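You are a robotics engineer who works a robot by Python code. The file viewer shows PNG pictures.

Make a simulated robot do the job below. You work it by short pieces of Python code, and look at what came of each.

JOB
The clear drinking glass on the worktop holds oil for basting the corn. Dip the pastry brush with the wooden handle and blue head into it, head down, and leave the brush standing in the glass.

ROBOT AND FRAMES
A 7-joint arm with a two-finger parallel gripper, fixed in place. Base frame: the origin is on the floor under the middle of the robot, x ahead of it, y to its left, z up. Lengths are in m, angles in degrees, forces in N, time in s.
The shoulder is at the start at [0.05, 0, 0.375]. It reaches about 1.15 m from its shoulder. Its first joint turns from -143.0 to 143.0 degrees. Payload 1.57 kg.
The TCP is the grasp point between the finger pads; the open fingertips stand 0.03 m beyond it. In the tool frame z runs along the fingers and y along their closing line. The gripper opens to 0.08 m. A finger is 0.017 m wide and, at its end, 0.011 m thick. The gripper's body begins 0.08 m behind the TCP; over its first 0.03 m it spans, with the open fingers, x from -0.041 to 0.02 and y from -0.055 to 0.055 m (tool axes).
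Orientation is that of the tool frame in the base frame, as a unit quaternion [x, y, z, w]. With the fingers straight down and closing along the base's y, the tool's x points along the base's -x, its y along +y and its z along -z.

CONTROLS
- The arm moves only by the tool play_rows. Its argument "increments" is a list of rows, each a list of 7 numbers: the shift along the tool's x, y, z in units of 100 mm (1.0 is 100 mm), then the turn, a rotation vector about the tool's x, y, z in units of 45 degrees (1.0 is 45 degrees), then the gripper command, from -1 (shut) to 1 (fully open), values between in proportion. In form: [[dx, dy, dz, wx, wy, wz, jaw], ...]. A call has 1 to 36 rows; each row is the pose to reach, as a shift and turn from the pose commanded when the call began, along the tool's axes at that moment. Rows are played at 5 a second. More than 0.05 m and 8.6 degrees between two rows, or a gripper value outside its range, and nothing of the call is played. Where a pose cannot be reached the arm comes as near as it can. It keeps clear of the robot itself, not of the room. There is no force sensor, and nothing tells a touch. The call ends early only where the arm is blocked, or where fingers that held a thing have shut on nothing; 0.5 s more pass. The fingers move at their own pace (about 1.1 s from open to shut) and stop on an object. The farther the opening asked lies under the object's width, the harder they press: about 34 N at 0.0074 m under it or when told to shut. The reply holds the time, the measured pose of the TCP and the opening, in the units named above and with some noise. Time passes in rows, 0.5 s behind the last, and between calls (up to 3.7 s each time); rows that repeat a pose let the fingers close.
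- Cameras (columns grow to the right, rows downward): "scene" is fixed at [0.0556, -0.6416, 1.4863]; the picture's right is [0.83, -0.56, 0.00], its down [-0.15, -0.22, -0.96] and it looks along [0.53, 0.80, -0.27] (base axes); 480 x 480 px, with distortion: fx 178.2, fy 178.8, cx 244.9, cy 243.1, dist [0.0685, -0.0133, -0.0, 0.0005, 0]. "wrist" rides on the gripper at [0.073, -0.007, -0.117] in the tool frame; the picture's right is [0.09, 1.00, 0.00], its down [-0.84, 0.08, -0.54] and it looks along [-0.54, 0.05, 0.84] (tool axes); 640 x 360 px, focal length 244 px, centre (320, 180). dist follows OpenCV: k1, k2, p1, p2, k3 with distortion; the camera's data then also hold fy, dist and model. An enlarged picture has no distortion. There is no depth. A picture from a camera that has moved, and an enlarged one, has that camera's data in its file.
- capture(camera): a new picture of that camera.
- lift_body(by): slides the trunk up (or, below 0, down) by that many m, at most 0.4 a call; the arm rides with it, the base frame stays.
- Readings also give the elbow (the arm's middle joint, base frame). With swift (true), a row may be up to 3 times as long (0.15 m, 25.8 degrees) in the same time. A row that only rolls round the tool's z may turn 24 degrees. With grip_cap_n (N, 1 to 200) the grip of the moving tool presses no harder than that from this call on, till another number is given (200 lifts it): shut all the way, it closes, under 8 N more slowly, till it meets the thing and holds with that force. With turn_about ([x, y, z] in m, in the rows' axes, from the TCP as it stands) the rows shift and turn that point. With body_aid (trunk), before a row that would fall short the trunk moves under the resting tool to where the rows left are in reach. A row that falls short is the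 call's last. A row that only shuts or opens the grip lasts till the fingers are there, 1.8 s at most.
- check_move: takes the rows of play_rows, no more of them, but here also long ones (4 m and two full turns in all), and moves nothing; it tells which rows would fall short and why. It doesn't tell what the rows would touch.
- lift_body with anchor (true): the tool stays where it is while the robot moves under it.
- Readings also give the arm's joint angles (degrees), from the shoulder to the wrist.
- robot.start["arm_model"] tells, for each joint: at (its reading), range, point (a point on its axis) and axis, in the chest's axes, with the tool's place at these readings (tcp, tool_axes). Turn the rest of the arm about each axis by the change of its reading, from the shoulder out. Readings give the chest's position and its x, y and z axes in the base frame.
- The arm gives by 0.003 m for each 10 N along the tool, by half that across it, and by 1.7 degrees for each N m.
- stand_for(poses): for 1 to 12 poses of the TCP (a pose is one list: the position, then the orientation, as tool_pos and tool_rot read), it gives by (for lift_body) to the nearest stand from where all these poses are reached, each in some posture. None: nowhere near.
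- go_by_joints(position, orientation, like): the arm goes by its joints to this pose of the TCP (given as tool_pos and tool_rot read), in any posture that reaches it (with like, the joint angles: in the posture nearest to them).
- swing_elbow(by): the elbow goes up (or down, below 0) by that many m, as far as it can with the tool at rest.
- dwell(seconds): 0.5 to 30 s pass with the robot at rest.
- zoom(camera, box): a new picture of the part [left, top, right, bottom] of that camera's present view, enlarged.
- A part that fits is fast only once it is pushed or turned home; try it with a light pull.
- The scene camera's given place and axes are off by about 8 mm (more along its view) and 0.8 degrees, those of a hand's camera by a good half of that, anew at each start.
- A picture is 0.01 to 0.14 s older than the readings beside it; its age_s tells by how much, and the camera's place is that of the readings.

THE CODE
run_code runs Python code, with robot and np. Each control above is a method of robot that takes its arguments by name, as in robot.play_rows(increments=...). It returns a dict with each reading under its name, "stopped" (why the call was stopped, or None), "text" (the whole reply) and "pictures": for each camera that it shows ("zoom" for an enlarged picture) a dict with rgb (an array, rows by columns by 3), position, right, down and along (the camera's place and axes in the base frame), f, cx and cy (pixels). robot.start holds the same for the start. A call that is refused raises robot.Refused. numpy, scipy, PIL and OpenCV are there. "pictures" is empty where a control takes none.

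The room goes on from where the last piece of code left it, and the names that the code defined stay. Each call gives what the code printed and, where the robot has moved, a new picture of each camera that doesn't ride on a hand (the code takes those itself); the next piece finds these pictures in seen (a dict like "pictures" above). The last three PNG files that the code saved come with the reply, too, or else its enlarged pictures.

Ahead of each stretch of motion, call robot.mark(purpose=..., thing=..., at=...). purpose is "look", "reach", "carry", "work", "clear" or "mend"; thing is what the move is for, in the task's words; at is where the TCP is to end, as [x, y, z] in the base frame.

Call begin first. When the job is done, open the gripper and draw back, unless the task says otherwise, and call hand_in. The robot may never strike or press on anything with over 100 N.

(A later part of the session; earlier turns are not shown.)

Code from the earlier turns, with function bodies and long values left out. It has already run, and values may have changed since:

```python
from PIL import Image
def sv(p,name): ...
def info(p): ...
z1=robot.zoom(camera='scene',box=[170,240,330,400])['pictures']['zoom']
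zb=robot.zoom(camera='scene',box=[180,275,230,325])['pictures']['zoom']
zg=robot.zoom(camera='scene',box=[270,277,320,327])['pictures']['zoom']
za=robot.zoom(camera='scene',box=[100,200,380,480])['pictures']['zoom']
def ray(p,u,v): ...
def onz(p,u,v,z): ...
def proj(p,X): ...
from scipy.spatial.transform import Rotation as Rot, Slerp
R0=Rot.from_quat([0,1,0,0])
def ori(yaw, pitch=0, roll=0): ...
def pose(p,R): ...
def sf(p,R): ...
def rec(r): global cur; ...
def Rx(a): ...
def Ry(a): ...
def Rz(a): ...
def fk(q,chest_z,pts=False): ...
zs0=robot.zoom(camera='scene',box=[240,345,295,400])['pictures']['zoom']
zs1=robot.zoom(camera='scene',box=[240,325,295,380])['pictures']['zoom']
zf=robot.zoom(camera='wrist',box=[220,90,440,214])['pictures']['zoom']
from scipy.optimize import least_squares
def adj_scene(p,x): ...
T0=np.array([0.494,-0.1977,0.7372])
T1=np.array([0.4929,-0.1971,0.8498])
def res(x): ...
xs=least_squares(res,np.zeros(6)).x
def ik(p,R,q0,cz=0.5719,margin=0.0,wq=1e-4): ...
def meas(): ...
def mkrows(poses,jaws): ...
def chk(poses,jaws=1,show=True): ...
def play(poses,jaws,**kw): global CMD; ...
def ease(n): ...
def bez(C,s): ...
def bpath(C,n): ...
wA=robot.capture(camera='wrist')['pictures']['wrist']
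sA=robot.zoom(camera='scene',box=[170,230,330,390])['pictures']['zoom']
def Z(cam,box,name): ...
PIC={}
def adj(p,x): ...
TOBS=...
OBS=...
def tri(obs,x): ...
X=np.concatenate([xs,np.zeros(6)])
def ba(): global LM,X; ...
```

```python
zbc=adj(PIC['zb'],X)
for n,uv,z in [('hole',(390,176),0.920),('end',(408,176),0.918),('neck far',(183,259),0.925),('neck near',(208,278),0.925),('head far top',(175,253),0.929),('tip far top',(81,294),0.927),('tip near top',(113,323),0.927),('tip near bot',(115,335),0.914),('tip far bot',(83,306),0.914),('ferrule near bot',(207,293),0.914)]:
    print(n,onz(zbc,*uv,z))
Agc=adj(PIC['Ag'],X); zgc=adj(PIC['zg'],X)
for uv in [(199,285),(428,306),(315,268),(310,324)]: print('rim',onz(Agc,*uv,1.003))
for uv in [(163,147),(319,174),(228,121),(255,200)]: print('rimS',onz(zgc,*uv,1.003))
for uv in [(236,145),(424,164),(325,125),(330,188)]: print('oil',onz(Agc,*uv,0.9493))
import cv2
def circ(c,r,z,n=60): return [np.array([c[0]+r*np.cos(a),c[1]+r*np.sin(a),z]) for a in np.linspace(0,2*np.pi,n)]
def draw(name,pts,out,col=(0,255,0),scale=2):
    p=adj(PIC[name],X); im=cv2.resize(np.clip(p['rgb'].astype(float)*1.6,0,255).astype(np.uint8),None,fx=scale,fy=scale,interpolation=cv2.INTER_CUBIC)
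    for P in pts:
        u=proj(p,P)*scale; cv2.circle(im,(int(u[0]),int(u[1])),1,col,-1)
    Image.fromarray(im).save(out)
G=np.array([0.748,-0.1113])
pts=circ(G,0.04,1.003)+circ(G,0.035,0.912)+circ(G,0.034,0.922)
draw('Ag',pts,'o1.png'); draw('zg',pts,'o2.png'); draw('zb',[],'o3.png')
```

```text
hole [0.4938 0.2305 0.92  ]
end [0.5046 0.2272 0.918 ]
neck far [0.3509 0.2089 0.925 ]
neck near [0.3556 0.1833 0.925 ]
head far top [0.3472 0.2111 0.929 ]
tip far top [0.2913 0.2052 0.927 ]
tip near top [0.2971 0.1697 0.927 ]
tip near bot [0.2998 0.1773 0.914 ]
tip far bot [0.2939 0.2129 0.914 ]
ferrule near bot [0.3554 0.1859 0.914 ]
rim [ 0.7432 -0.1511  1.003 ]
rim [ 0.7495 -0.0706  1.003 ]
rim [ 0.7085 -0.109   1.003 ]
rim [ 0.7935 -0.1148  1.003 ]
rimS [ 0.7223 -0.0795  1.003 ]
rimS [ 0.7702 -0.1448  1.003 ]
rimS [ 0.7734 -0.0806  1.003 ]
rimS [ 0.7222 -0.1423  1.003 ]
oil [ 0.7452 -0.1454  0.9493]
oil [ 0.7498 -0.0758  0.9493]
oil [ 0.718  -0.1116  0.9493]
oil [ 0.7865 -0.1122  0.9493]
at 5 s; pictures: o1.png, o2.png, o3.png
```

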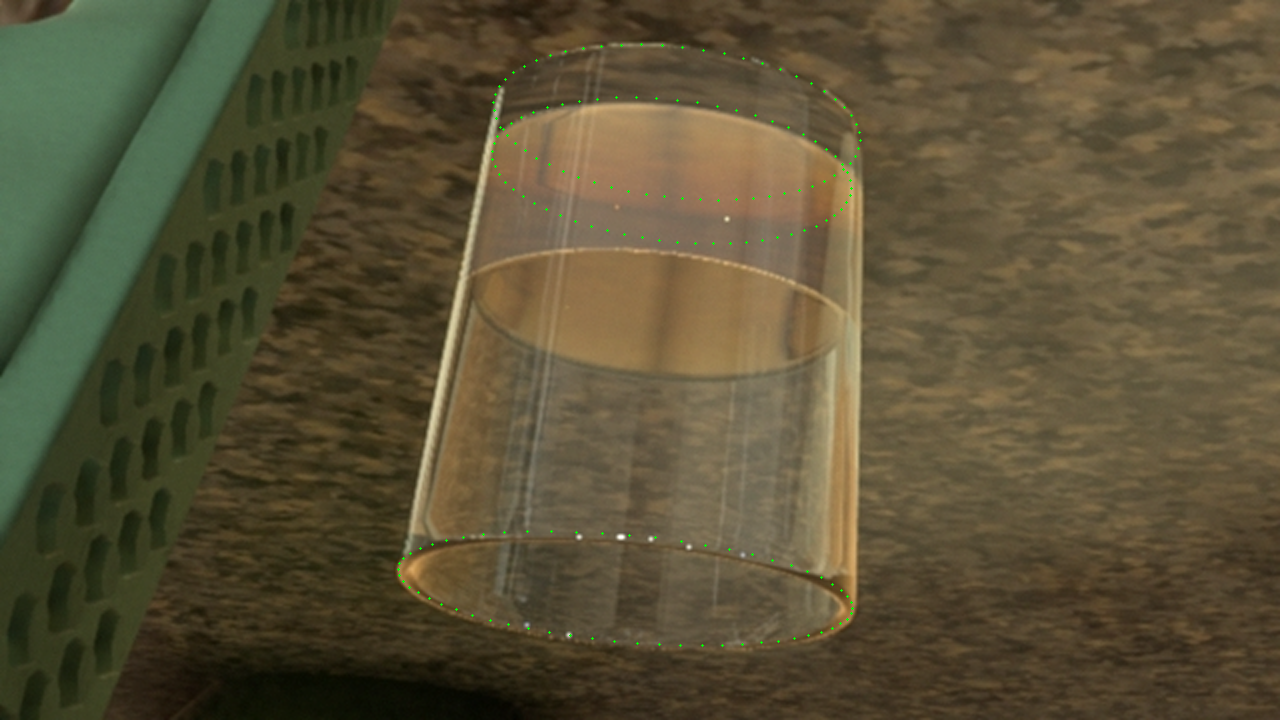

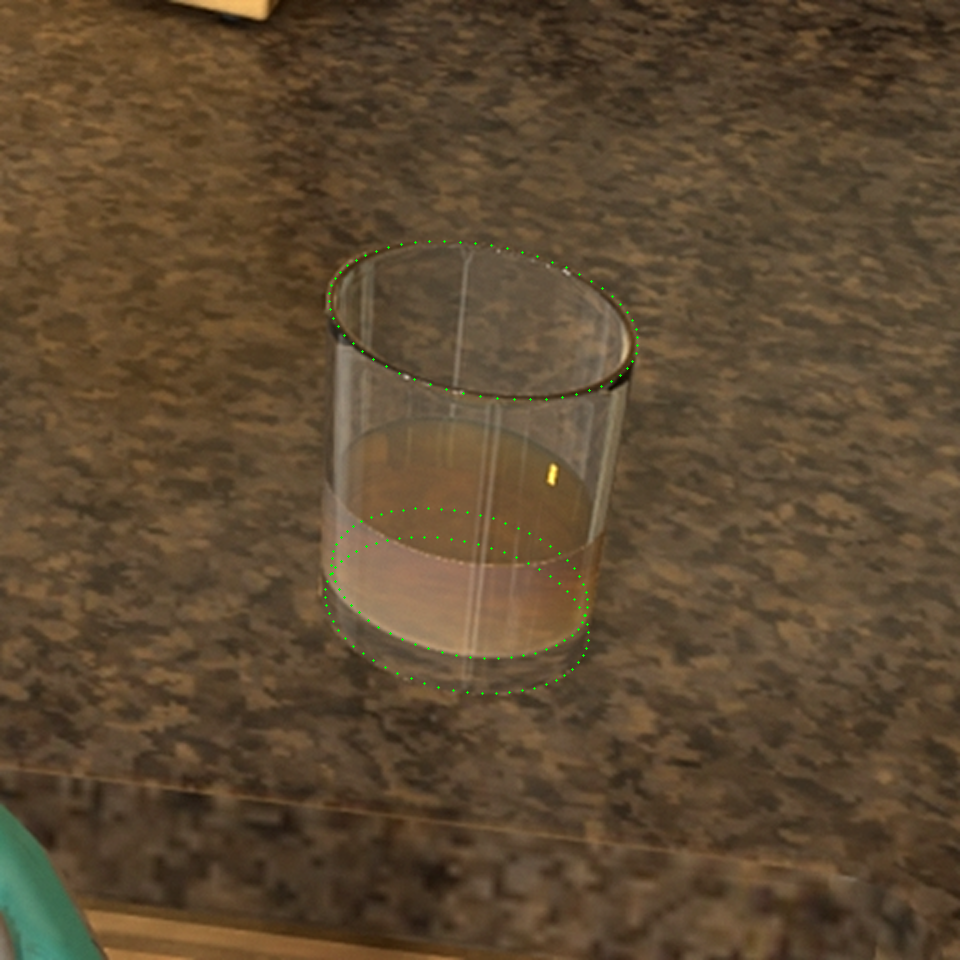

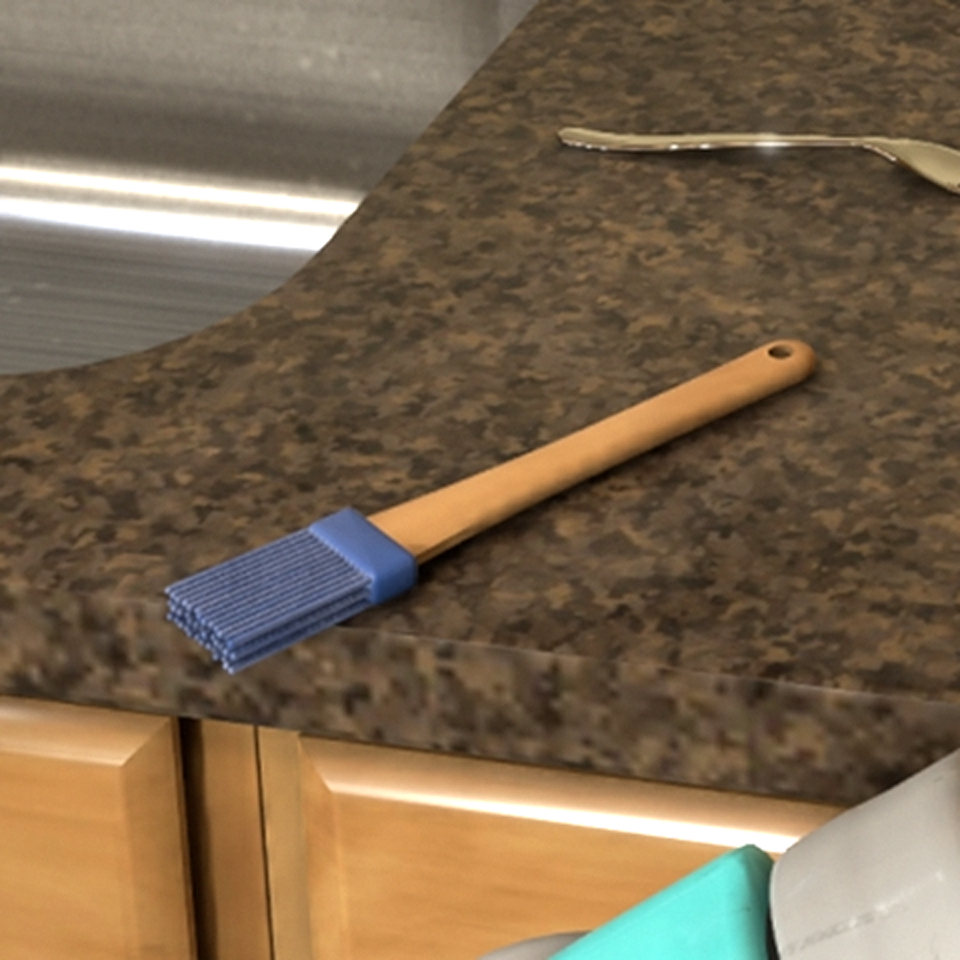

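```python
PB=bpath([[0.445,-0.07,1.05,0,35,0],[0.415,0.06,1.06,5,35,0],[0.385,0.205,1.04,11,31,0],[0.40,0.212,0.995,11,24,0]],14)
chk(PB,0.25)
```

```text
[ 0.444 -0.065  1.05 ] [ 7.5 -1.2  2.3 11.1  0.6 34.8 -8.6] 0.0 0.0 step 0.005 0.2
[ 0.441 -0.051  1.051] [ 6.7 -1.4  1.7 11.3  1.3 34.8 -7.6] 0.0 0.0 step 0.015 0.6
[ 0.435 -0.027  1.052] [ 5.3 -1.7  0.8 11.5  2.6 34.9 -5.9] 0.0 0.0 step 0.024 0.9
[0.428 0.004 1.052] [ 3.4 -2.1 -0.4 11.7  4.4 35.  -3.7] 0.0 0.0 step 0.032 1.3
[0.421 0.041 1.051] [ 1.2 -2.3 -1.8 11.7  6.6 35.3 -1.1] 0.0 0.0 step 0.037 1.5
[0.413 0.079 1.048] [-1.3 -2.3 -3.4 11.6  9.  35.6  1.9] 0.0 0.0 step 0.04 1.7
[0.406 0.117 1.043] [-3.7 -2.1 -4.9 11.3 11.4 36.1  4.8] 0.0 0.0 step 0.039 1.9
[0.4   0.15  1.036] [-5.8 -1.8 -6.2 10.9 13.5 36.5  7.6] 0.0 0.0 step 0.034 1.9
[0.397 0.176 1.027] [-7.4 -1.3 -7.2 10.6 15.2 36.9  9.8] 0.0 0.0 step 0.028 1.9
[0.396 0.194 1.018] [-8.5 -0.9 -7.9 10.4 16.3 37.2 11.3] 0.0 0.0 step 0.02 1.7
[0.397 0.205 1.009] [-9.2 -0.6 -8.3 10.3 17.  37.4 12.2] 0.0 0.0 step 0.014 1.5
[0.398 0.21  1.002] [-9.5 -0.3 -8.5 10.4 17.4 37.5 12.6] 0.0 0.0 step 0.009 1.2
[0.399 0.212 0.997] [-9.6 -0.2 -8.6 10.5 17.6 37.5 12.7] 0.0 0.0 step 0.005 0.8
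[0.4   0.212 0.995] [-9.6 -0.2 -8.6 10.5 17.6 37.5 12.7] 0.0 0.0 step 0.002 0.3
every row is in reach
at 5 s; pictures: scene
```

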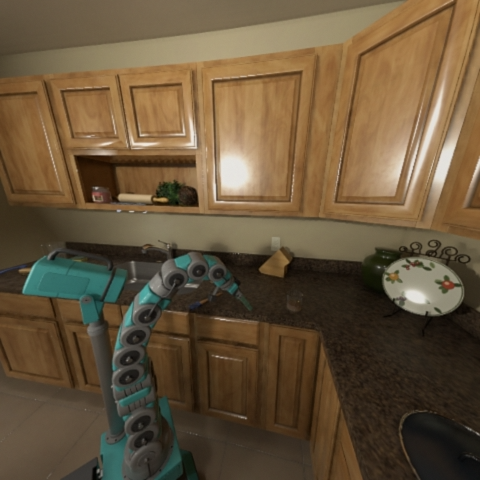

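```python
robot.mark(purpose='reach',thing='pastry brush',at=[0.40,0.212,0.995])
play(PB,list(1-0.75*ease(14)))
def W(name):
    p=robot.capture(camera='wrist')['pictures']['wrist']; sv(p,name+'.png'); p['T']=meas(); p['cam']='wrist'; PIC[name]=p; return p
W('wB'); Z('wrist',[160,0,480,180],'Bh'); Z('scene',[180,262,235,317],'Bs')
```

```text
time_s: 8.8
tool_pos: [0.3995, 0.2124, 0.996]
tool_rot: [-0.095, 0.973, 0.021, 0.208]
opening: 0.0501
joint angles: [-6.9, -0.4, -9.1, 10.5, 20.3, 37.5, 11.6]
elbow: [0.1041, 0.101, 1.116]
joints allow a turn about the tool's z of: [100.0, -200.0]
trunk travel left (down, up): [-0.208, 0.002]
chest position: [0.0004, 0.0007, 0.572]
chest axes: [[1.0, 0.0, -0.0001], [0.0, 1.0, -0.0018], [0.0001, 0.0018, 1.0]]
err [-0.0005  0.0004  0.001 ] [-0.14 -0.14 -0.12]
at 9 s; pictures: scene, wB.png, Bh.png, Bs.png
```

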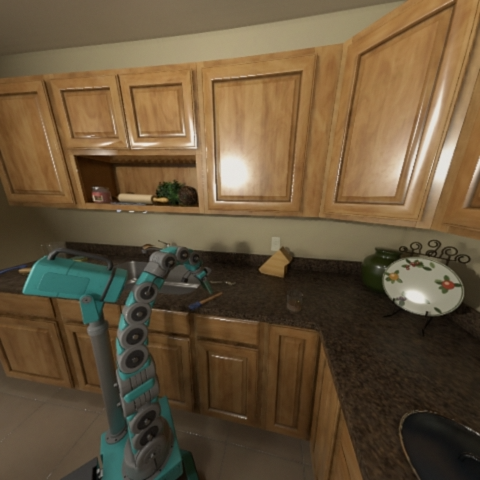

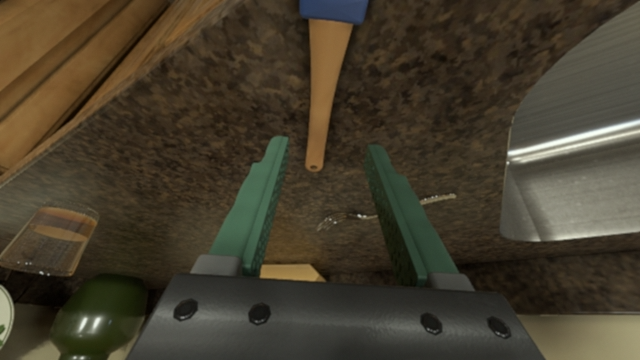

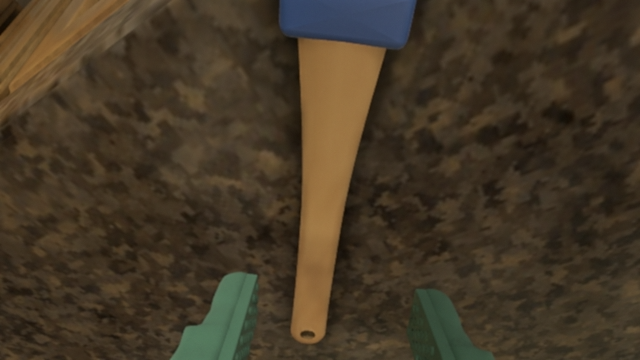

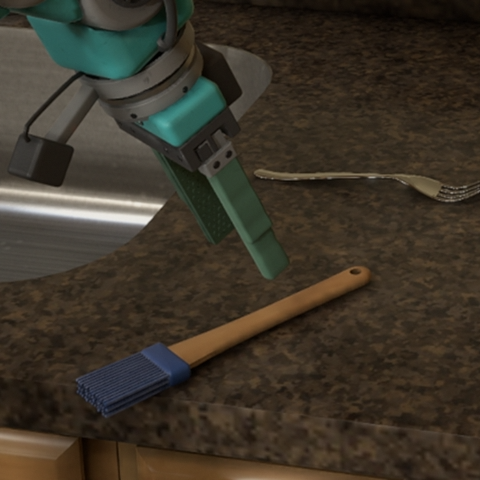

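```python
Z('wrist',[260,125,420,215],'Be'); Z('wrist',[0,195,160,285],'Bg'); Z('wrist',[305,170,465,260],'Bf')
```

```text
at 9 s; pictures: Be.png, Bg.png, Bf.png
```

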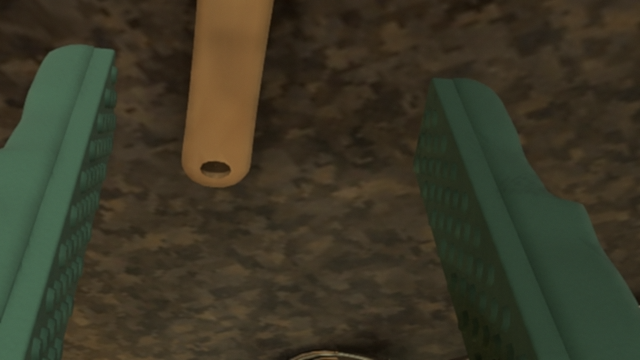

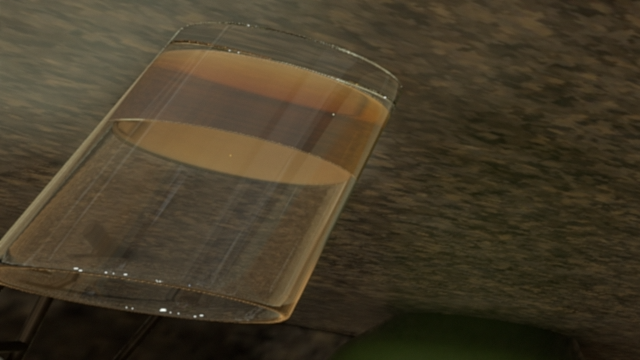

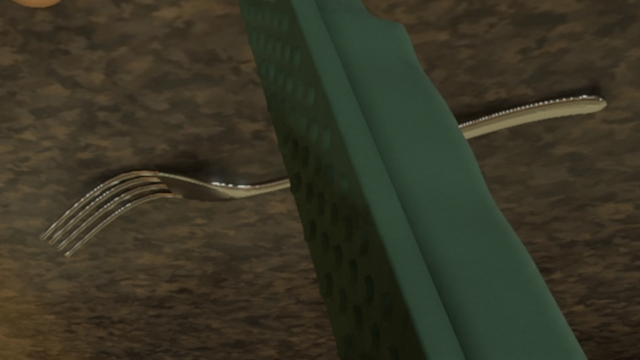

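```python
Z('wrist',[250,0,410,90],'Bn'); Z('scene',[206,268,238,300],'Sf2'); Z('scene',[184,284,216,316],'Sn')
```

```text
at 9 s; pictures: Bn.png, Sf2.png, Sn.png
```

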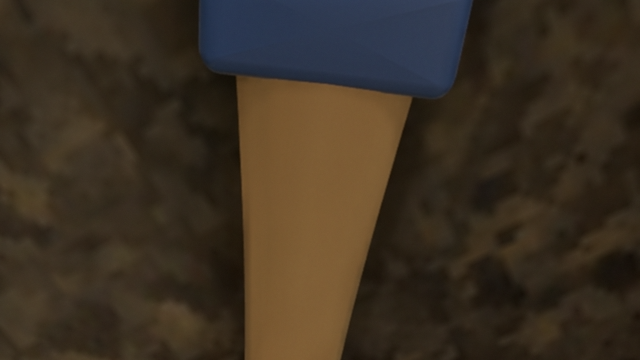

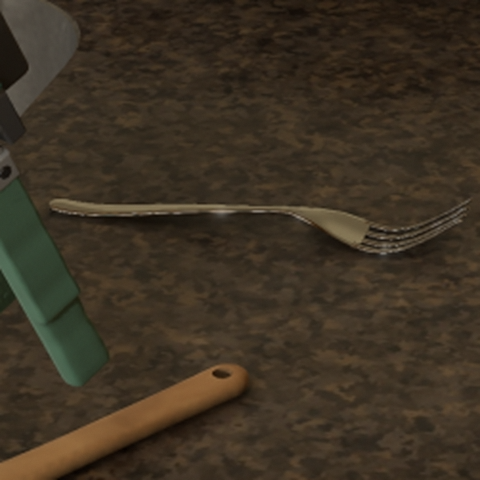

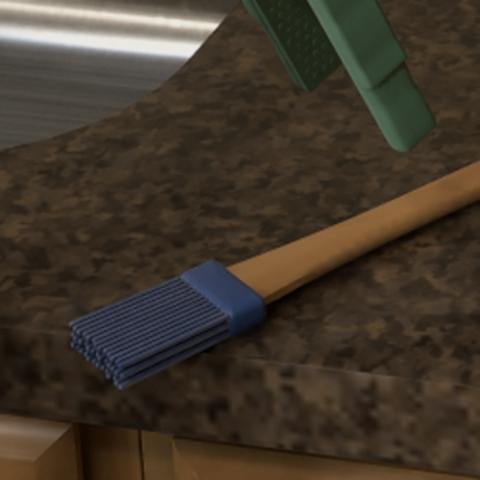

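```python
TOBS+= [('Sn',[0.0085,-0.036,0.03],(406,156),4),('Sn',[-0.0085,-0.036,0.03],(438,125),4),('Sn',[0.0085,0.0255,0.03],(309,93),3),
('Be',[0.0085,0.0255,0.03],(431,78),4),('Be',[-0.0085,0.0255,0.03],(415,167),4),('Be',[0.0085,-0.0255,0.03],(117,50),4)]
OBS['hole']+=[('Be',(215.5,168),2),('Sf2',(221.5,374),2)]
OBS['oil']+=[('Bg',(232,153),5)]
OBS['fend']=[('Bf',(606,103),3),('Sf2',(50,204),3)]
OBS['tine_far']=[('Bf',(66,256),3),('Sf2',(471,199),3),('Ah',(284,346),3)]
OBS['tine_near']=[('Bf',(41,238),3),('Sf2',(462,220),3),('Ah',(282,330),3)]
OBS['fb_near']=[('Bf',(155,172),3),('Sf2',(359,247),3),('Ah',(428,259),3)]
OBS['neckR']=[('Bn',(412,97),4),('Sn',(225,267),4)]
OBS['neckL']=[('Bn',(236,75),4),('Sn',(265,299),4)]
ba()
def ortho(name,z,x0,x1,y0,y1,res=0.0005):
    p=adj(PIC[name],X); xs_,ys_=np.meshgrid(np.arange(x0,x1,res),np.arange(y1,y0,-res))
    r=np.stack([xs_,ys_,np.full_like(xs_,z)],-1)-p['position']; zz=r@p['along']
    u=p['cx']+p['f']*(r@p['right'])/zz-0.5; v=p['cy']+p['f']*(r@p['down'])/zz-0.5
    return cv2.remap(p['rgb'],u.astype(np.float32),v.astype(np.float32),cv2.INTER_LINEAR)
def ncc(a,b):
    m=(a.sum(-1)>0)&(b.sum(-1)>0)
    f=lambda i:(cv2.GaussianBlur(i.mean(-1),(0,0),1.5)-cv2.GaussianBlur(i.mean(-1),(0,0),12))[m]
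    return np.corrcoef(f(a),f(b))[0,1]
for reg in [(0.40,0.47,0.15,0.19),(0.36,0.42,0.25,0.29),(0.44,0.5,0.09,0.15)]:
    for a,b in (('Bh','Bs'),('wB','wA')):
        zs=np.arange(0.9,0.925,0.0005); sc_=[ncc(ortho(a,z,*reg),ortho(b,z,*reg)) for z in zs]
        if np.all(np.isnan(sc_)): continue
        i=np.nanargmax(sc_); print(reg,a,b,round(zs[i],4),round(sc_[i],2))
Image.fromarray(np.vstack([ortho('Bh',0.92,0.27,0.53,0.15,0.27,0.0003),ortho('Bs',0.92,0.27,0.53,0.15,0.27,0.0003)])).save('o1.png')
```

```text
scene [0.006  0.0002 0.008 ] [ 0.0051 -0.508  -1.0226] wrist [-0.0018 -0.0035  0.002 ] [0.4714 0.3851 0.1736]
[ 0.9  0.   1.1  0.  -0.7 -1.5 -0.5 -0.9  0.5  1.2  1.   0.4  1.   0.3
  0.3  0.4 -1.7  0.1 -1.2  0.2  0.5  0.4  1.  -1.4  0.9 -0.1  0.3  0.9
  0.9  0.4  1.   0.7 -0.  -0.   0.5 -0.5  0.2  0.4 -0.3 -0.8 -1.2 -0.
 -1.4 -0.7  0.   0.2  0.1  0.3 -0.3  0.2  0.   0.   0.2  0.1  0.   0.1
  0.   0.   0.   0.   0.   0.  -0.2 -0.4 -0.2 -0.3 -0.  -0.  -0.  -0.
 -0.1 -0.2 -0.1 -0.1 -0.  -0.4 -0.1 -0.3 -0.3 -0.1 -0.5  0.1  0.4  0.
 -0.  -0.1 -0.  -0.1 -0.   0.3  0.2  0.1  0.1 -0.2 -0.   0.3  0.1  0.
  0.  -0.3  0.   0.  -0.2  0.1 -0.1  0.1  0.  -0.1  0.2 -0.1  0.  -0.
  0.1 -0. ]
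hole [0.4918 0.2243 0.9218] [0.001  0.0007 0.0009]
k1 [0.9666 0.168  0.9161] [0.0056 0.0035 0.003 ]
k2 [0.9686 0.1679 1.006 ] [0.0051 0.0033 0.0024]
k3 [0.9829 0.1377 1.0395] [0.0048 0.003  0.0023]
k4 [0.8735 0.3378 0.9414] [0.0064 0.0058 0.0032]
k5 [0.8859 0.3164 0.9164] [0.0065 0.0056 0.0034]
rim [ 0.7455 -0.1129  1.0033] [0.0025 0.0012 0.0015]
oil [ 0.7457 -0.1128  0.9505] [0.002  0.0012 0.0015]
fend [0.4979 0.4049 0.9174] [0.0033 0.004  0.0029]
tine_far [0.643  0.2762 0.9328] [0.002  0.0017 0.0015]
tine_near [0.6296 0.2626 0.9326] [0.0019 0.0016 0.0015]
fb_near [0.5962 0.2959 0.9146] [0.0019 0.0017 0.0015]
neckR [0.353  0.2113 0.9226] [0.0011 0.0008 0.0021]
neckL [0.3583 0.1869 0.9207] [0.001  0.0007 0.0019]
(0.4, 0.47, 0.15, 0.19) Bh Bs 0.913 0.87
(0.4, 0.47, 0.15, 0.19) wB wA 0.9125 0.47
(0.36, 0.42, 0.25, 0.29) Bh Bs 0.914 0.94
numpy/lib/_function_base_impl.py:571: RuntimeWarning: Mean of empty slice.
  avg = a.mean(axis, **keepdims_kw)
numpy/_core/_methods.py:136: RuntimeWarning: invalid value encountered in divide
  ret = um.true_divide(
numpy/lib/_function_base_impl.py:3057: RuntimeWarning: Degrees of freedom <= 0 for slice
  c = cov(x, y, rowvar, dtype=dtype)
numpy/lib/_function_base_impl.py:2914: RuntimeWarning: divide by zero encountered in divide
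  c *= np.true_divide(1, fact)
numpy/lib/_function_base_impl.py:2914: RuntimeWarning: invalid value encountered in multiply
  c *= np.true_divide(1, fact)
(0.44, 0.5, 0.09, 0.15) Bh Bs 0.913 0.95
(0.44, 0.5, 0.09, 0.15) wB wA 0.9125 0.89
at 9 s; pictures: o1.png
```

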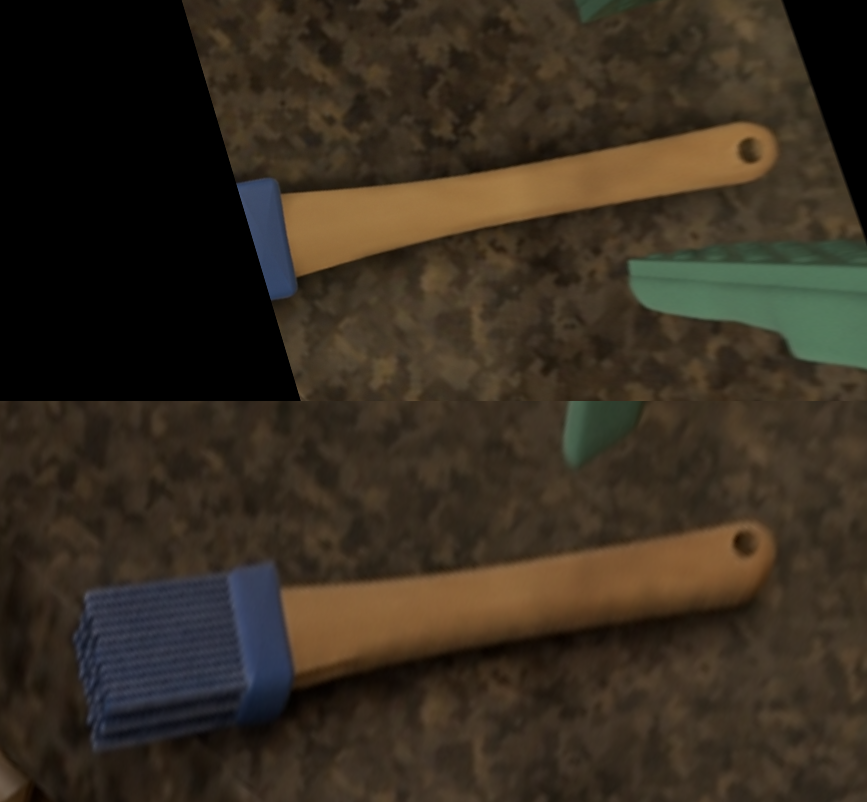

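```python
hd=10.5; u=np.array([np.cos(np.radians(hd)),np.sin(np.radians(hd)),0])
neck=(LM['neckR']+LM['neckL'])/2
gp=neck+u*0.080; PG=14.5
Rg=ori(hd,PG); tipc=np.array([gp[0],gp[1],0.9138+0.0085*np.sin(np.radians(PG))]); Tg=tipc-Rg.apply([0,0,0.03]); print(gp,Tg)
PC=bpath([[0.40,0.212,0.995,11,24,0],list(Tg+[-0.006,-0.001,0.02])+[hd,19,0],list(Tg)+[hd,PG,0]],7)
chk(PC,0)
G=np.array([0.7457,-0.1128])
for yaw in (-9,):
  for p,pt in (([0.72,-0.108,1.165],98),([0.72,-0.108,1.10],92),([0.77,-0.115,1.05],70)):
    print(p,pt,ik(np.array(p),ori(yaw,pt),np.array([9,5,0,10,0,15,0.])),sf(p,ori(yaw,pt)))
```

```text
[0.4343 0.2137 0.9216] [0.4269 0.2123 0.945 ]
[0.402 0.212 0.992] [-6.9 -0.2 -9.3 10.5 20.3 37.6 11.8] 0.0 0.0 step 0.004 0.5
[0.407 0.212 0.984] [-6.8  0.1 -9.3 10.5 20.3 37.7 11.8] 0.0 0.0 step 0.01 1.4
[0.414 0.212 0.973] [-6.7  0.6 -9.3 10.5 20.4 37.8 11.9] 0.0 0.0 step 0.013 2.0
[0.42  0.212 0.962] [-6.6  1.1 -9.3 10.4 20.4 38.1 12. ] 0.0 0.0 step 0.013 2.1
[0.424 0.212 0.953] [-6.5  1.5 -9.3 10.4 20.5 38.4 12.1] 0.0 0.0 step 0.01 1.9
[0.426 0.212 0.947] [-6.5  1.8 -9.3 10.3 20.6 38.6 12.2] 0.0 0.0 step 0.006 1.3
[0.427 0.212 0.945] [-6.5  1.9 -9.3 10.3 20.6 38.7 12.2] 0.0 0.0 step 0.002 0.4
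every row is in reach
[0.72, -0.108, 1.165] 98 (array([ 8.8423,  3.1728,  0.2349, 17.0216, -0.1917,  1.4652, -0.2789]), np.float64(0.002085183974949871), np.float64(0.0010029111747734247)) 0.0
[0.72, -0.108, 1.1] 92 (array([ 8.9216,  2.3499,  0.2212, 19.6141, -0.2023,  0.8315, -0.2374]), np.float64(0.002298995478695082), np.float64(0.0011230850086796653)) 0.0
[0.77, -0.115, 1.05] 70 (array([ 9.016 ,  7.5353,  0.0514, 10.9324,  0.0286, 14.5549, -0.1289]), np.float64(9.93137369266885e-05), np.float64(4.76886218176602e-05)) 0.0
at 9 s; pictures: scene
```

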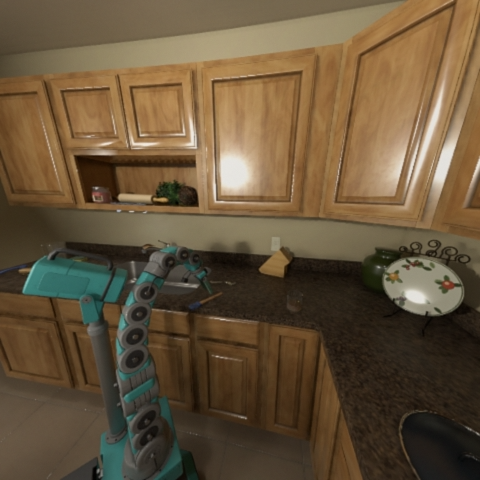

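```python
robot.mark(purpose='reach',thing='pastry brush',at=[float(v) for v in Tg])
play(PC,list(0.25-0.35*ease(7)))
W('wC'); Z('wrist',[250,100,410,190],'Ce'); Z('scene',[186,278,226,318],'Cs')
T,Rr=meas(); print([ (T+Rr.apply([0.0085,s*0.018,0.03])) for s in (1,-1)])
```

```text
time_s: 10.5
tool_pos: [0.4271, 0.212, 0.9454]
tool_rot: [-0.094, 0.987, 0.012, 0.128]
opening: 0.0359
joint angles: [-6.8, 1.8, -9.1, 10.4, 20.2, 38.5, 11.8]
elbow: [0.1593, 0.1065, 1.1089]
joints allow a turn about the tool's z of: [160.0, -190.0]
trunk travel left (down, up): [-0.208, 0.002]
chest position: [0.0006, 0.0007, 0.572]
chest axes: [[1.0, 0.0, -0.0005], [0.0, 1.0, -0.0018], [0.0005, 0.0018, 1.0]]
err [ 0.0002 -0.0003  0.0004] [-0.07 -0.28 -0.37]
[array([0.4231, 0.2296, 0.9142]), array([0.4299, 0.1942, 0.9142])]
at 11 s; pictures: scene, wC.png, Ce.png, Cs.png
```

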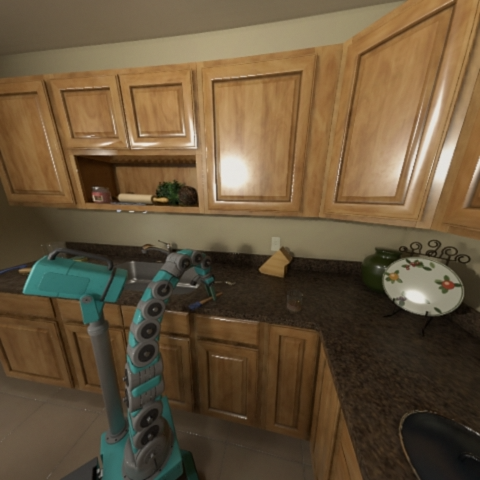

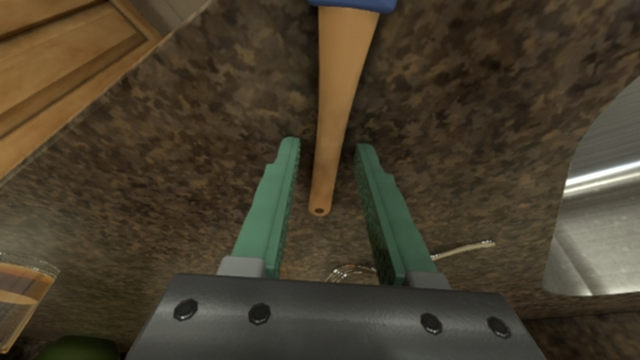

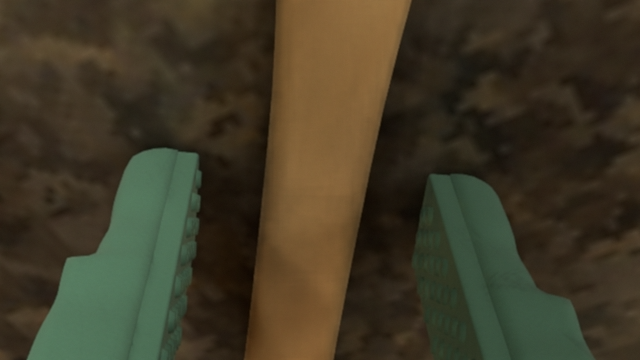

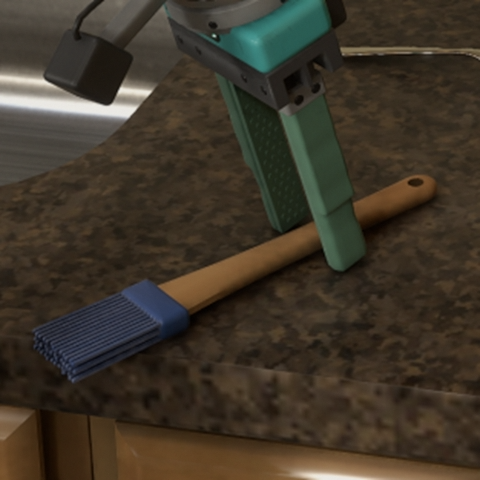

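```python
import warnings; warnings.simplefilter('ignore')
hs=[]
for reg in [(0.38,0.41,0.15,0.185),(0.36,0.40,0.225,0.28)]:
    zs=np.arange(0.9,0.925,0.0005); sc_=[ncc(ortho('wC',z,*reg),ortho('Cs',z,*reg)) for z in zs]
    i=np.nanargmax(sc_); print(reg,round(zs[i],4),round(sc_[i],2)); hs.append(zs[i])
print('hole',tri([('wC',(319.5,210.5)),('Cs',(416,183))],X))
if abs(np.mean(hs)-0.913)<0.0015:
    play([(Tg,Rg)],-1)
    W('wD'); Z('wrist',[250,100,410,190],'De'); Z('scene',[186,278,226,318],'Ds')
```

```text
(0.38, 0.41, 0.15, 0.185) 0.914 0.91
(0.36, 0.4, 0.225, 0.28) 0.9165 0.91
hole [0.4909 0.223  0.9213]
at 11 s; pictures: none, as the robot has not moved
```

```python
play([(Tg,Rg)],-1)
W('wD'); Z('wrist',[250,100,410,190],'De'); Z('scene',[186,278,226,318],'Ds')
```

```text
time_s: 11.5
tool_pos: [0.4271, 0.2124, 0.9457]
tool_rot: [-0.092, 0.988, 0.01, 0.127]
opening: 0.0155
joint angles: [-6.8, 1.8, -9.1, 10.3, 20.2, 38.6, 11.9]
elbow: [0.1593, 0.1065, 1.1089]
joints allow a turn about the tool's z of: [160.0, -190.0]
trunk travel left (down, up): [-0.208, 0.002]
chest position: [0.0006, 0.0007, 0.572]
chest axes: [[1.0, 0.0, -0.0005], [0.0, 1.0, -0.0018], [0.0005, 0.0018, 1.0]]
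err [0.0002 0.0001 0.0007] [ 0.17 -0.13 -0.16]
at 12 s; pictures: scene, wD.png, De.png, Ds.png
```

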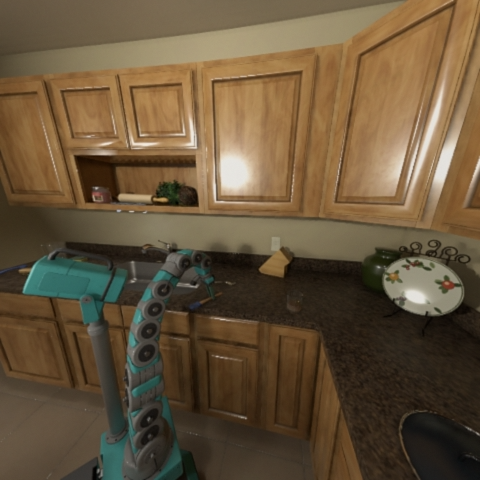

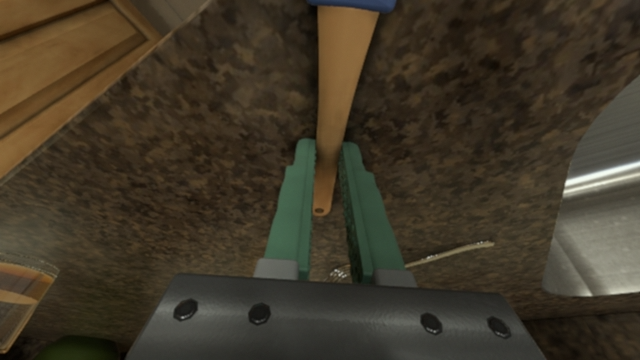

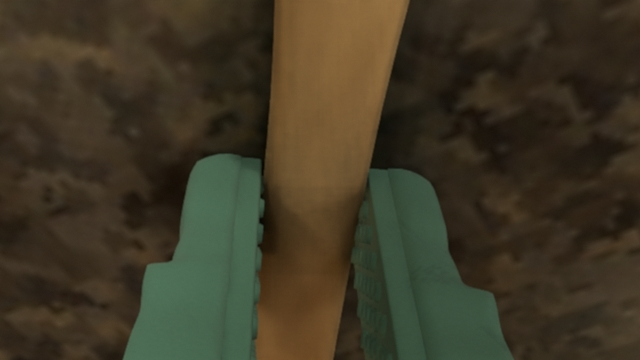

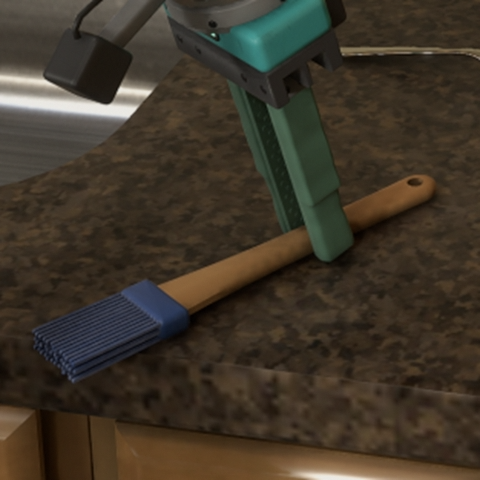

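```python
Snc=adj(PIC['Sn'],X)
for n,uv,z in [('top far',(70,322),0.927),('top near',(117,368),0.927),('bot near',(121,388),0.915),('bot far',(72,343),0.915)]: print(n,onz(Snc,*uv,z))
T,Rr=meas()
tipW=neck-u*0.0595; tipW[2]=0.921; holeW=np.array([0.4917,0.2245,0.9178])
tipT=Rr.inv().apply(tipW-T); holeT=Rr.inv().apply(holeW-T); axT=(holeT-tipT)/np.linalg.norm(holeT-tipT); print(tipW,tipT,holeT,axT)
P0=90+np.degrees(np.arctan2(axT[2],-axT[0])); print('pitch for upright',P0)
YAW=-9.2; f_=np.array([np.cos(np.radians(YAW)),np.sin(np.radians(YAW)),0]); l_=np.array([-f_[1],f_[0],0])
def bypose(tip,lean,yaw=YAW):
    R=ori(yaw,P0-lean); return np.array(tip)-R.apply(tipT),R
over,Ro=bypose(np.r_[G,1.028]-0.004*f_,6); print(over)
PD=bpath([list(Tg)+[hd,PG,0],list(Tg+[0.0,0.0,0.13])+[hd,37,0],[0.60,-0.03,1.215,-3,85,0],list(over)+[YAW,P0-6,0]],22)
chk(PD,-1)
for p,R in PD:
    t_=p+R.apply(tipT); print(t_.round(3),round(np.linalg.norm(t_[:2]-G),3),end=' | ')
```

```text
top far [0.2932 0.2029 0.927 ]
top near [0.298  0.1679 0.927 ]
bot near [0.3003 0.1732 0.915 ]
bot far [0.2947 0.208  0.915 ]
[0.2971 0.1883 0.921 ] [ 0.1341  0.0003 -0.0095] [-0.0565  0.0001  0.0436] [-0.9634 -0.001   0.2682]
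pitch for upright 105.5568673579422
[ 0.729  -0.1104  1.1619]
[0.427 0.212 0.947] [-6.9  1.9 -9.2 10.2 20.2 38.7 12.3] 0.0 0.0 step 0.002 0.3
[0.427 0.212 0.953] [-6.8  1.8 -9.1 10.1 20.1 38.6 12.4] 0.0 0.0 step 0.006 1.1
[0.428 0.211 0.963] [-6.6  1.7 -9.   9.8 19.8 38.5 12.3] 0.0 0.0 step 0.01 1.8
[0.43  0.208 0.976] [-6.2  1.4 -8.9  9.6 19.3 38.1 12.1] 0.0 0.0 step 0.014 2.6
[0.434 0.202 0.993] [-5.5  1.1 -8.7  9.4 18.6 37.6 11.6] 0.0 0.0 step 0.018 3.5
[0.441 0.193 1.012] [-4.6  0.7 -8.4  9.4 17.8 36.6 10.7] 0.0 0.0 step 0.023 4.4
[0.452 0.179 1.034] [-3.3  0.2 -8.   9.6 16.7 35.2  9.3] 0.0 0.0 step 0.028 5.3
[0.466 0.16  1.056] [-1.7 -0.4 -7.5 10.1 15.6 33.2  7.6] 0.0 0.0 step 0.033 6.1
[0.484 0.137 1.08 ] [ 0.  -0.9 -6.8 10.9 14.4 30.6  5.7] 0.0 0.0 step 0.037 6.7
[0.505 0.111 1.102] [ 1.9 -1.4 -6.2 11.9 13.4 27.5  3.7] 0.0 0.0 step 0.041 7.2
[0.53  0.081 1.122] [ 3.7 -1.7 -5.4 13.1 12.6 24.   1.7] 0.0 0.0 step 0.043 7.3
[0.556 0.05  1.14 ] [ 5.5 -1.8 -4.7 14.2 12.1 20.3 -0.2] 0.0 0.0 step 0.044 7.2
[0.583 0.02  1.154] [ 7.1 -1.5 -4.  15.2 11.7 16.6 -2. ] 0.0 0.0 step 0.043 6.9
[ 0.61  -0.008  1.164] [ 8.3 -1.  -3.3 16.  11.6 13.1 -3.7] 0.0 0.0 step 0.041 6.3
[ 0.636 -0.034  1.17 ] [ 9.2 -0.3 -2.6 16.6 11.4  9.9 -5.2] 0.0 0.0 step 0.037 5.5
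[ 0.659 -0.056  1.173] [ 9.6  0.5 -2.  16.9 11.3  7.2 -6.5] 0.0 0.0 step 0.032 4.6
[ 0.68  -0.074  1.173] [ 9.8  1.3 -1.5 17.1 11.1  5.  -7.6] 0.0 0.0 step 0.028 3.7
[ 0.698 -0.088  1.171] [ 9.8  2.1 -1.  17.2 10.8  3.2 -8.5] 0.0 0.0 step 0.022 2.8
[ 0.711 -0.099  1.168] [ 9.7  2.7 -0.6 17.2 10.5  1.9 -9.1] 0.0 0.0 step 0.017 2.0
[ 0.721 -0.105  1.165] [ 9.6  3.2 -0.3 17.2 10.2  1.  -9.5] 0.0 0.0 step 0.012 1.3
[ 0.727 -0.109  1.163] [ 9.5  3.4 -0.2 17.2 10.1  0.5 -9.7] 0.0 0.0 step 0.007 0.8
[ 0.729 -0.11   1.162] [ 9.5  3.5 -0.1 17.2 10.   0.4 -9.7] 0.0 0.0 step 0.002 0.2
every row is in reach
[0.297 0.189 0.922] 0.54 | [0.298 0.188 0.925] 0.54 | [0.299 0.188 0.931] 0.538 | [0.303 0.185 0.938] 0.534 | [0.31  0.181 0.947] 0.526 | [0.32  0.173 0.957] 0.513 | [0.336 0.162 0.968] 0.493 | [0.357 0.146 0.979] 0.467 | [0.384 0.127 0.99 ] 0.434 | [0.417 0.104 1.001] 0.394 | [0.454 0.077 1.011] 0.348 | [0.495 0.05  1.02 ] 0.299 | [0.536 0.021 1.028] 0.249 | [ 0.577 -0.007  1.034] 0.2 | [ 0.615 -0.032  1.038] 0.154 | [ 0.648 -0.055  1.039] 0.113 | [ 0.677 -0.074  1.039] 0.079 | [ 0.701 -0.089  1.037] 0.051 | [ 0.719 -0.099  1.034] 0.03 | [ 0.732 -0.107  1.031] 0.015 | [ 0.739 -0.111  1.029] 0.007 | [ 0.742 -0.112  1.028] 0.004 |
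at 12 s; pictures: scene
```

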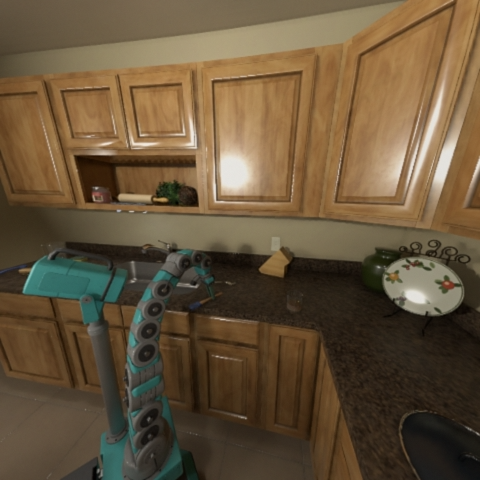

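```python
over,Ro=bypose(np.r_[G,1.026]+0.004*f_,10)
PD=bpath([list(Tg)+[hd,PG,0],list(Tg+[0.0,0.0,0.13])+[hd,37,0],[0.61,-0.03,1.21,-3,82,0],list(over)+[YAW,P0-10,0]],22)
c=robot.check_move(increments=mkrows(PD,-1)); print(c['text'])
if 'every row is in reach' in c['text']:
    robot.mark(purpose='carry',thing='pastry brush',at=[float(v) for v in over])
    play(PD,-1)
    W('wE'); Z('scene',[262,248,332,318],'Es')
```

```text
every row is in reach
time_s: 16.7
tool_pos: [0.7479, -0.113, 1.1599]
tool_rot: [0.054, 0.669, -0.059, 0.739]
opening: 0.0155
joint angles: [10.1, 4.9, -0.4, 14.8, 3.2, 3.6, -2.3]
elbow: [0.2688, -0.0354, 1.0779]
joints allow a turn about the tool's z of: [210.0, -200.0]
trunk travel left (down, up): [-0.208, 0.002]
chest position: [0.0009, 0.0, 0.572]
chest axes: [[1.0, 0.0, -0.0015], [0.0, 1.0, -0.0006], [0.0015, 0.0006, 1.0]]
err [ 0.0018  0.0002 -0.0005] [-0.02 -0.13  0.05]
at 17 s; pictures: scene, wE.png, Es.png
```

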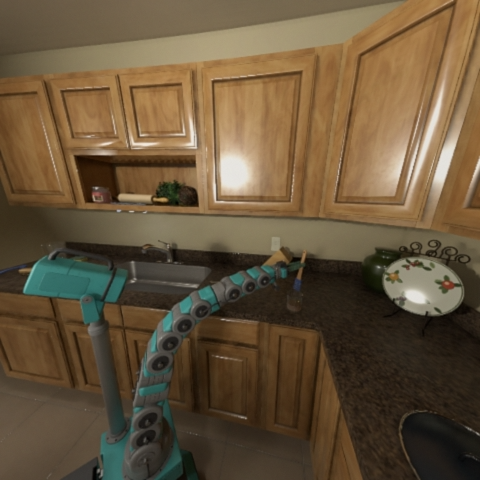

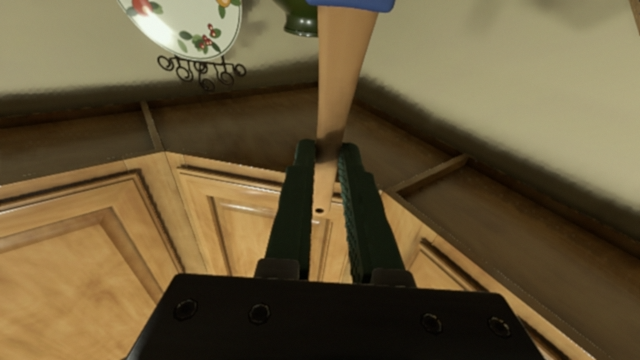

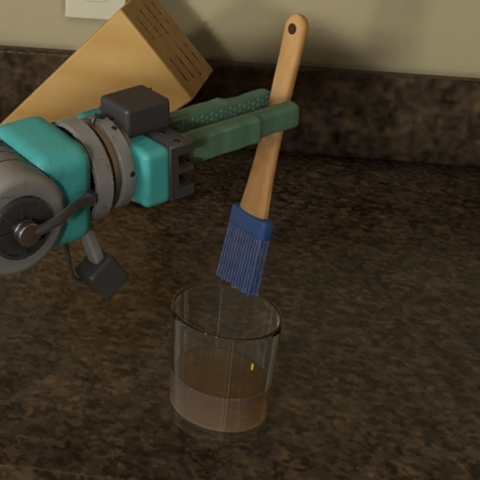

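```python
Z('scene',[277,274,317,314],'Es2')
nT=np.cross(axT,[0,1,0]); yT=np.array([0,1.,0])
def brushpts(T,R):
    P=[]
    for sy in(-1,1):
        for sn in(-1,1):
            P+=[tipT+axT*s+yT*sy*0.018+nT*sn*0.0065 for s in np.linspace(0,0.0595,12)]
    for sn in (-1,1): P+=[tipT+yT*y+nT*sn*0.0065 for y in np.linspace(-0.018,0.018,10)]
    P+=[tipT+axT*s for s in np.linspace(0.06,0.198,20)]
    return [T+R.apply(p) for p in P]
def glasspts(): return circ(G,0.04,1.0033)+circ(G,0.035,0.913)+circ(G,0.0335,0.924)
draw('Es2',brushpts(*meas())+glasspts(),'o1.png'); draw('Bg',glasspts(),'o2.png'); draw('Ag',glasspts(),'o3.png')
T,Rr=meas(); print(T+Rr.apply(tipT))
```

```text
[ 0.7518 -0.1132  1.0255]
at 17 s; pictures: o1.png, o2.png, o3.png
```

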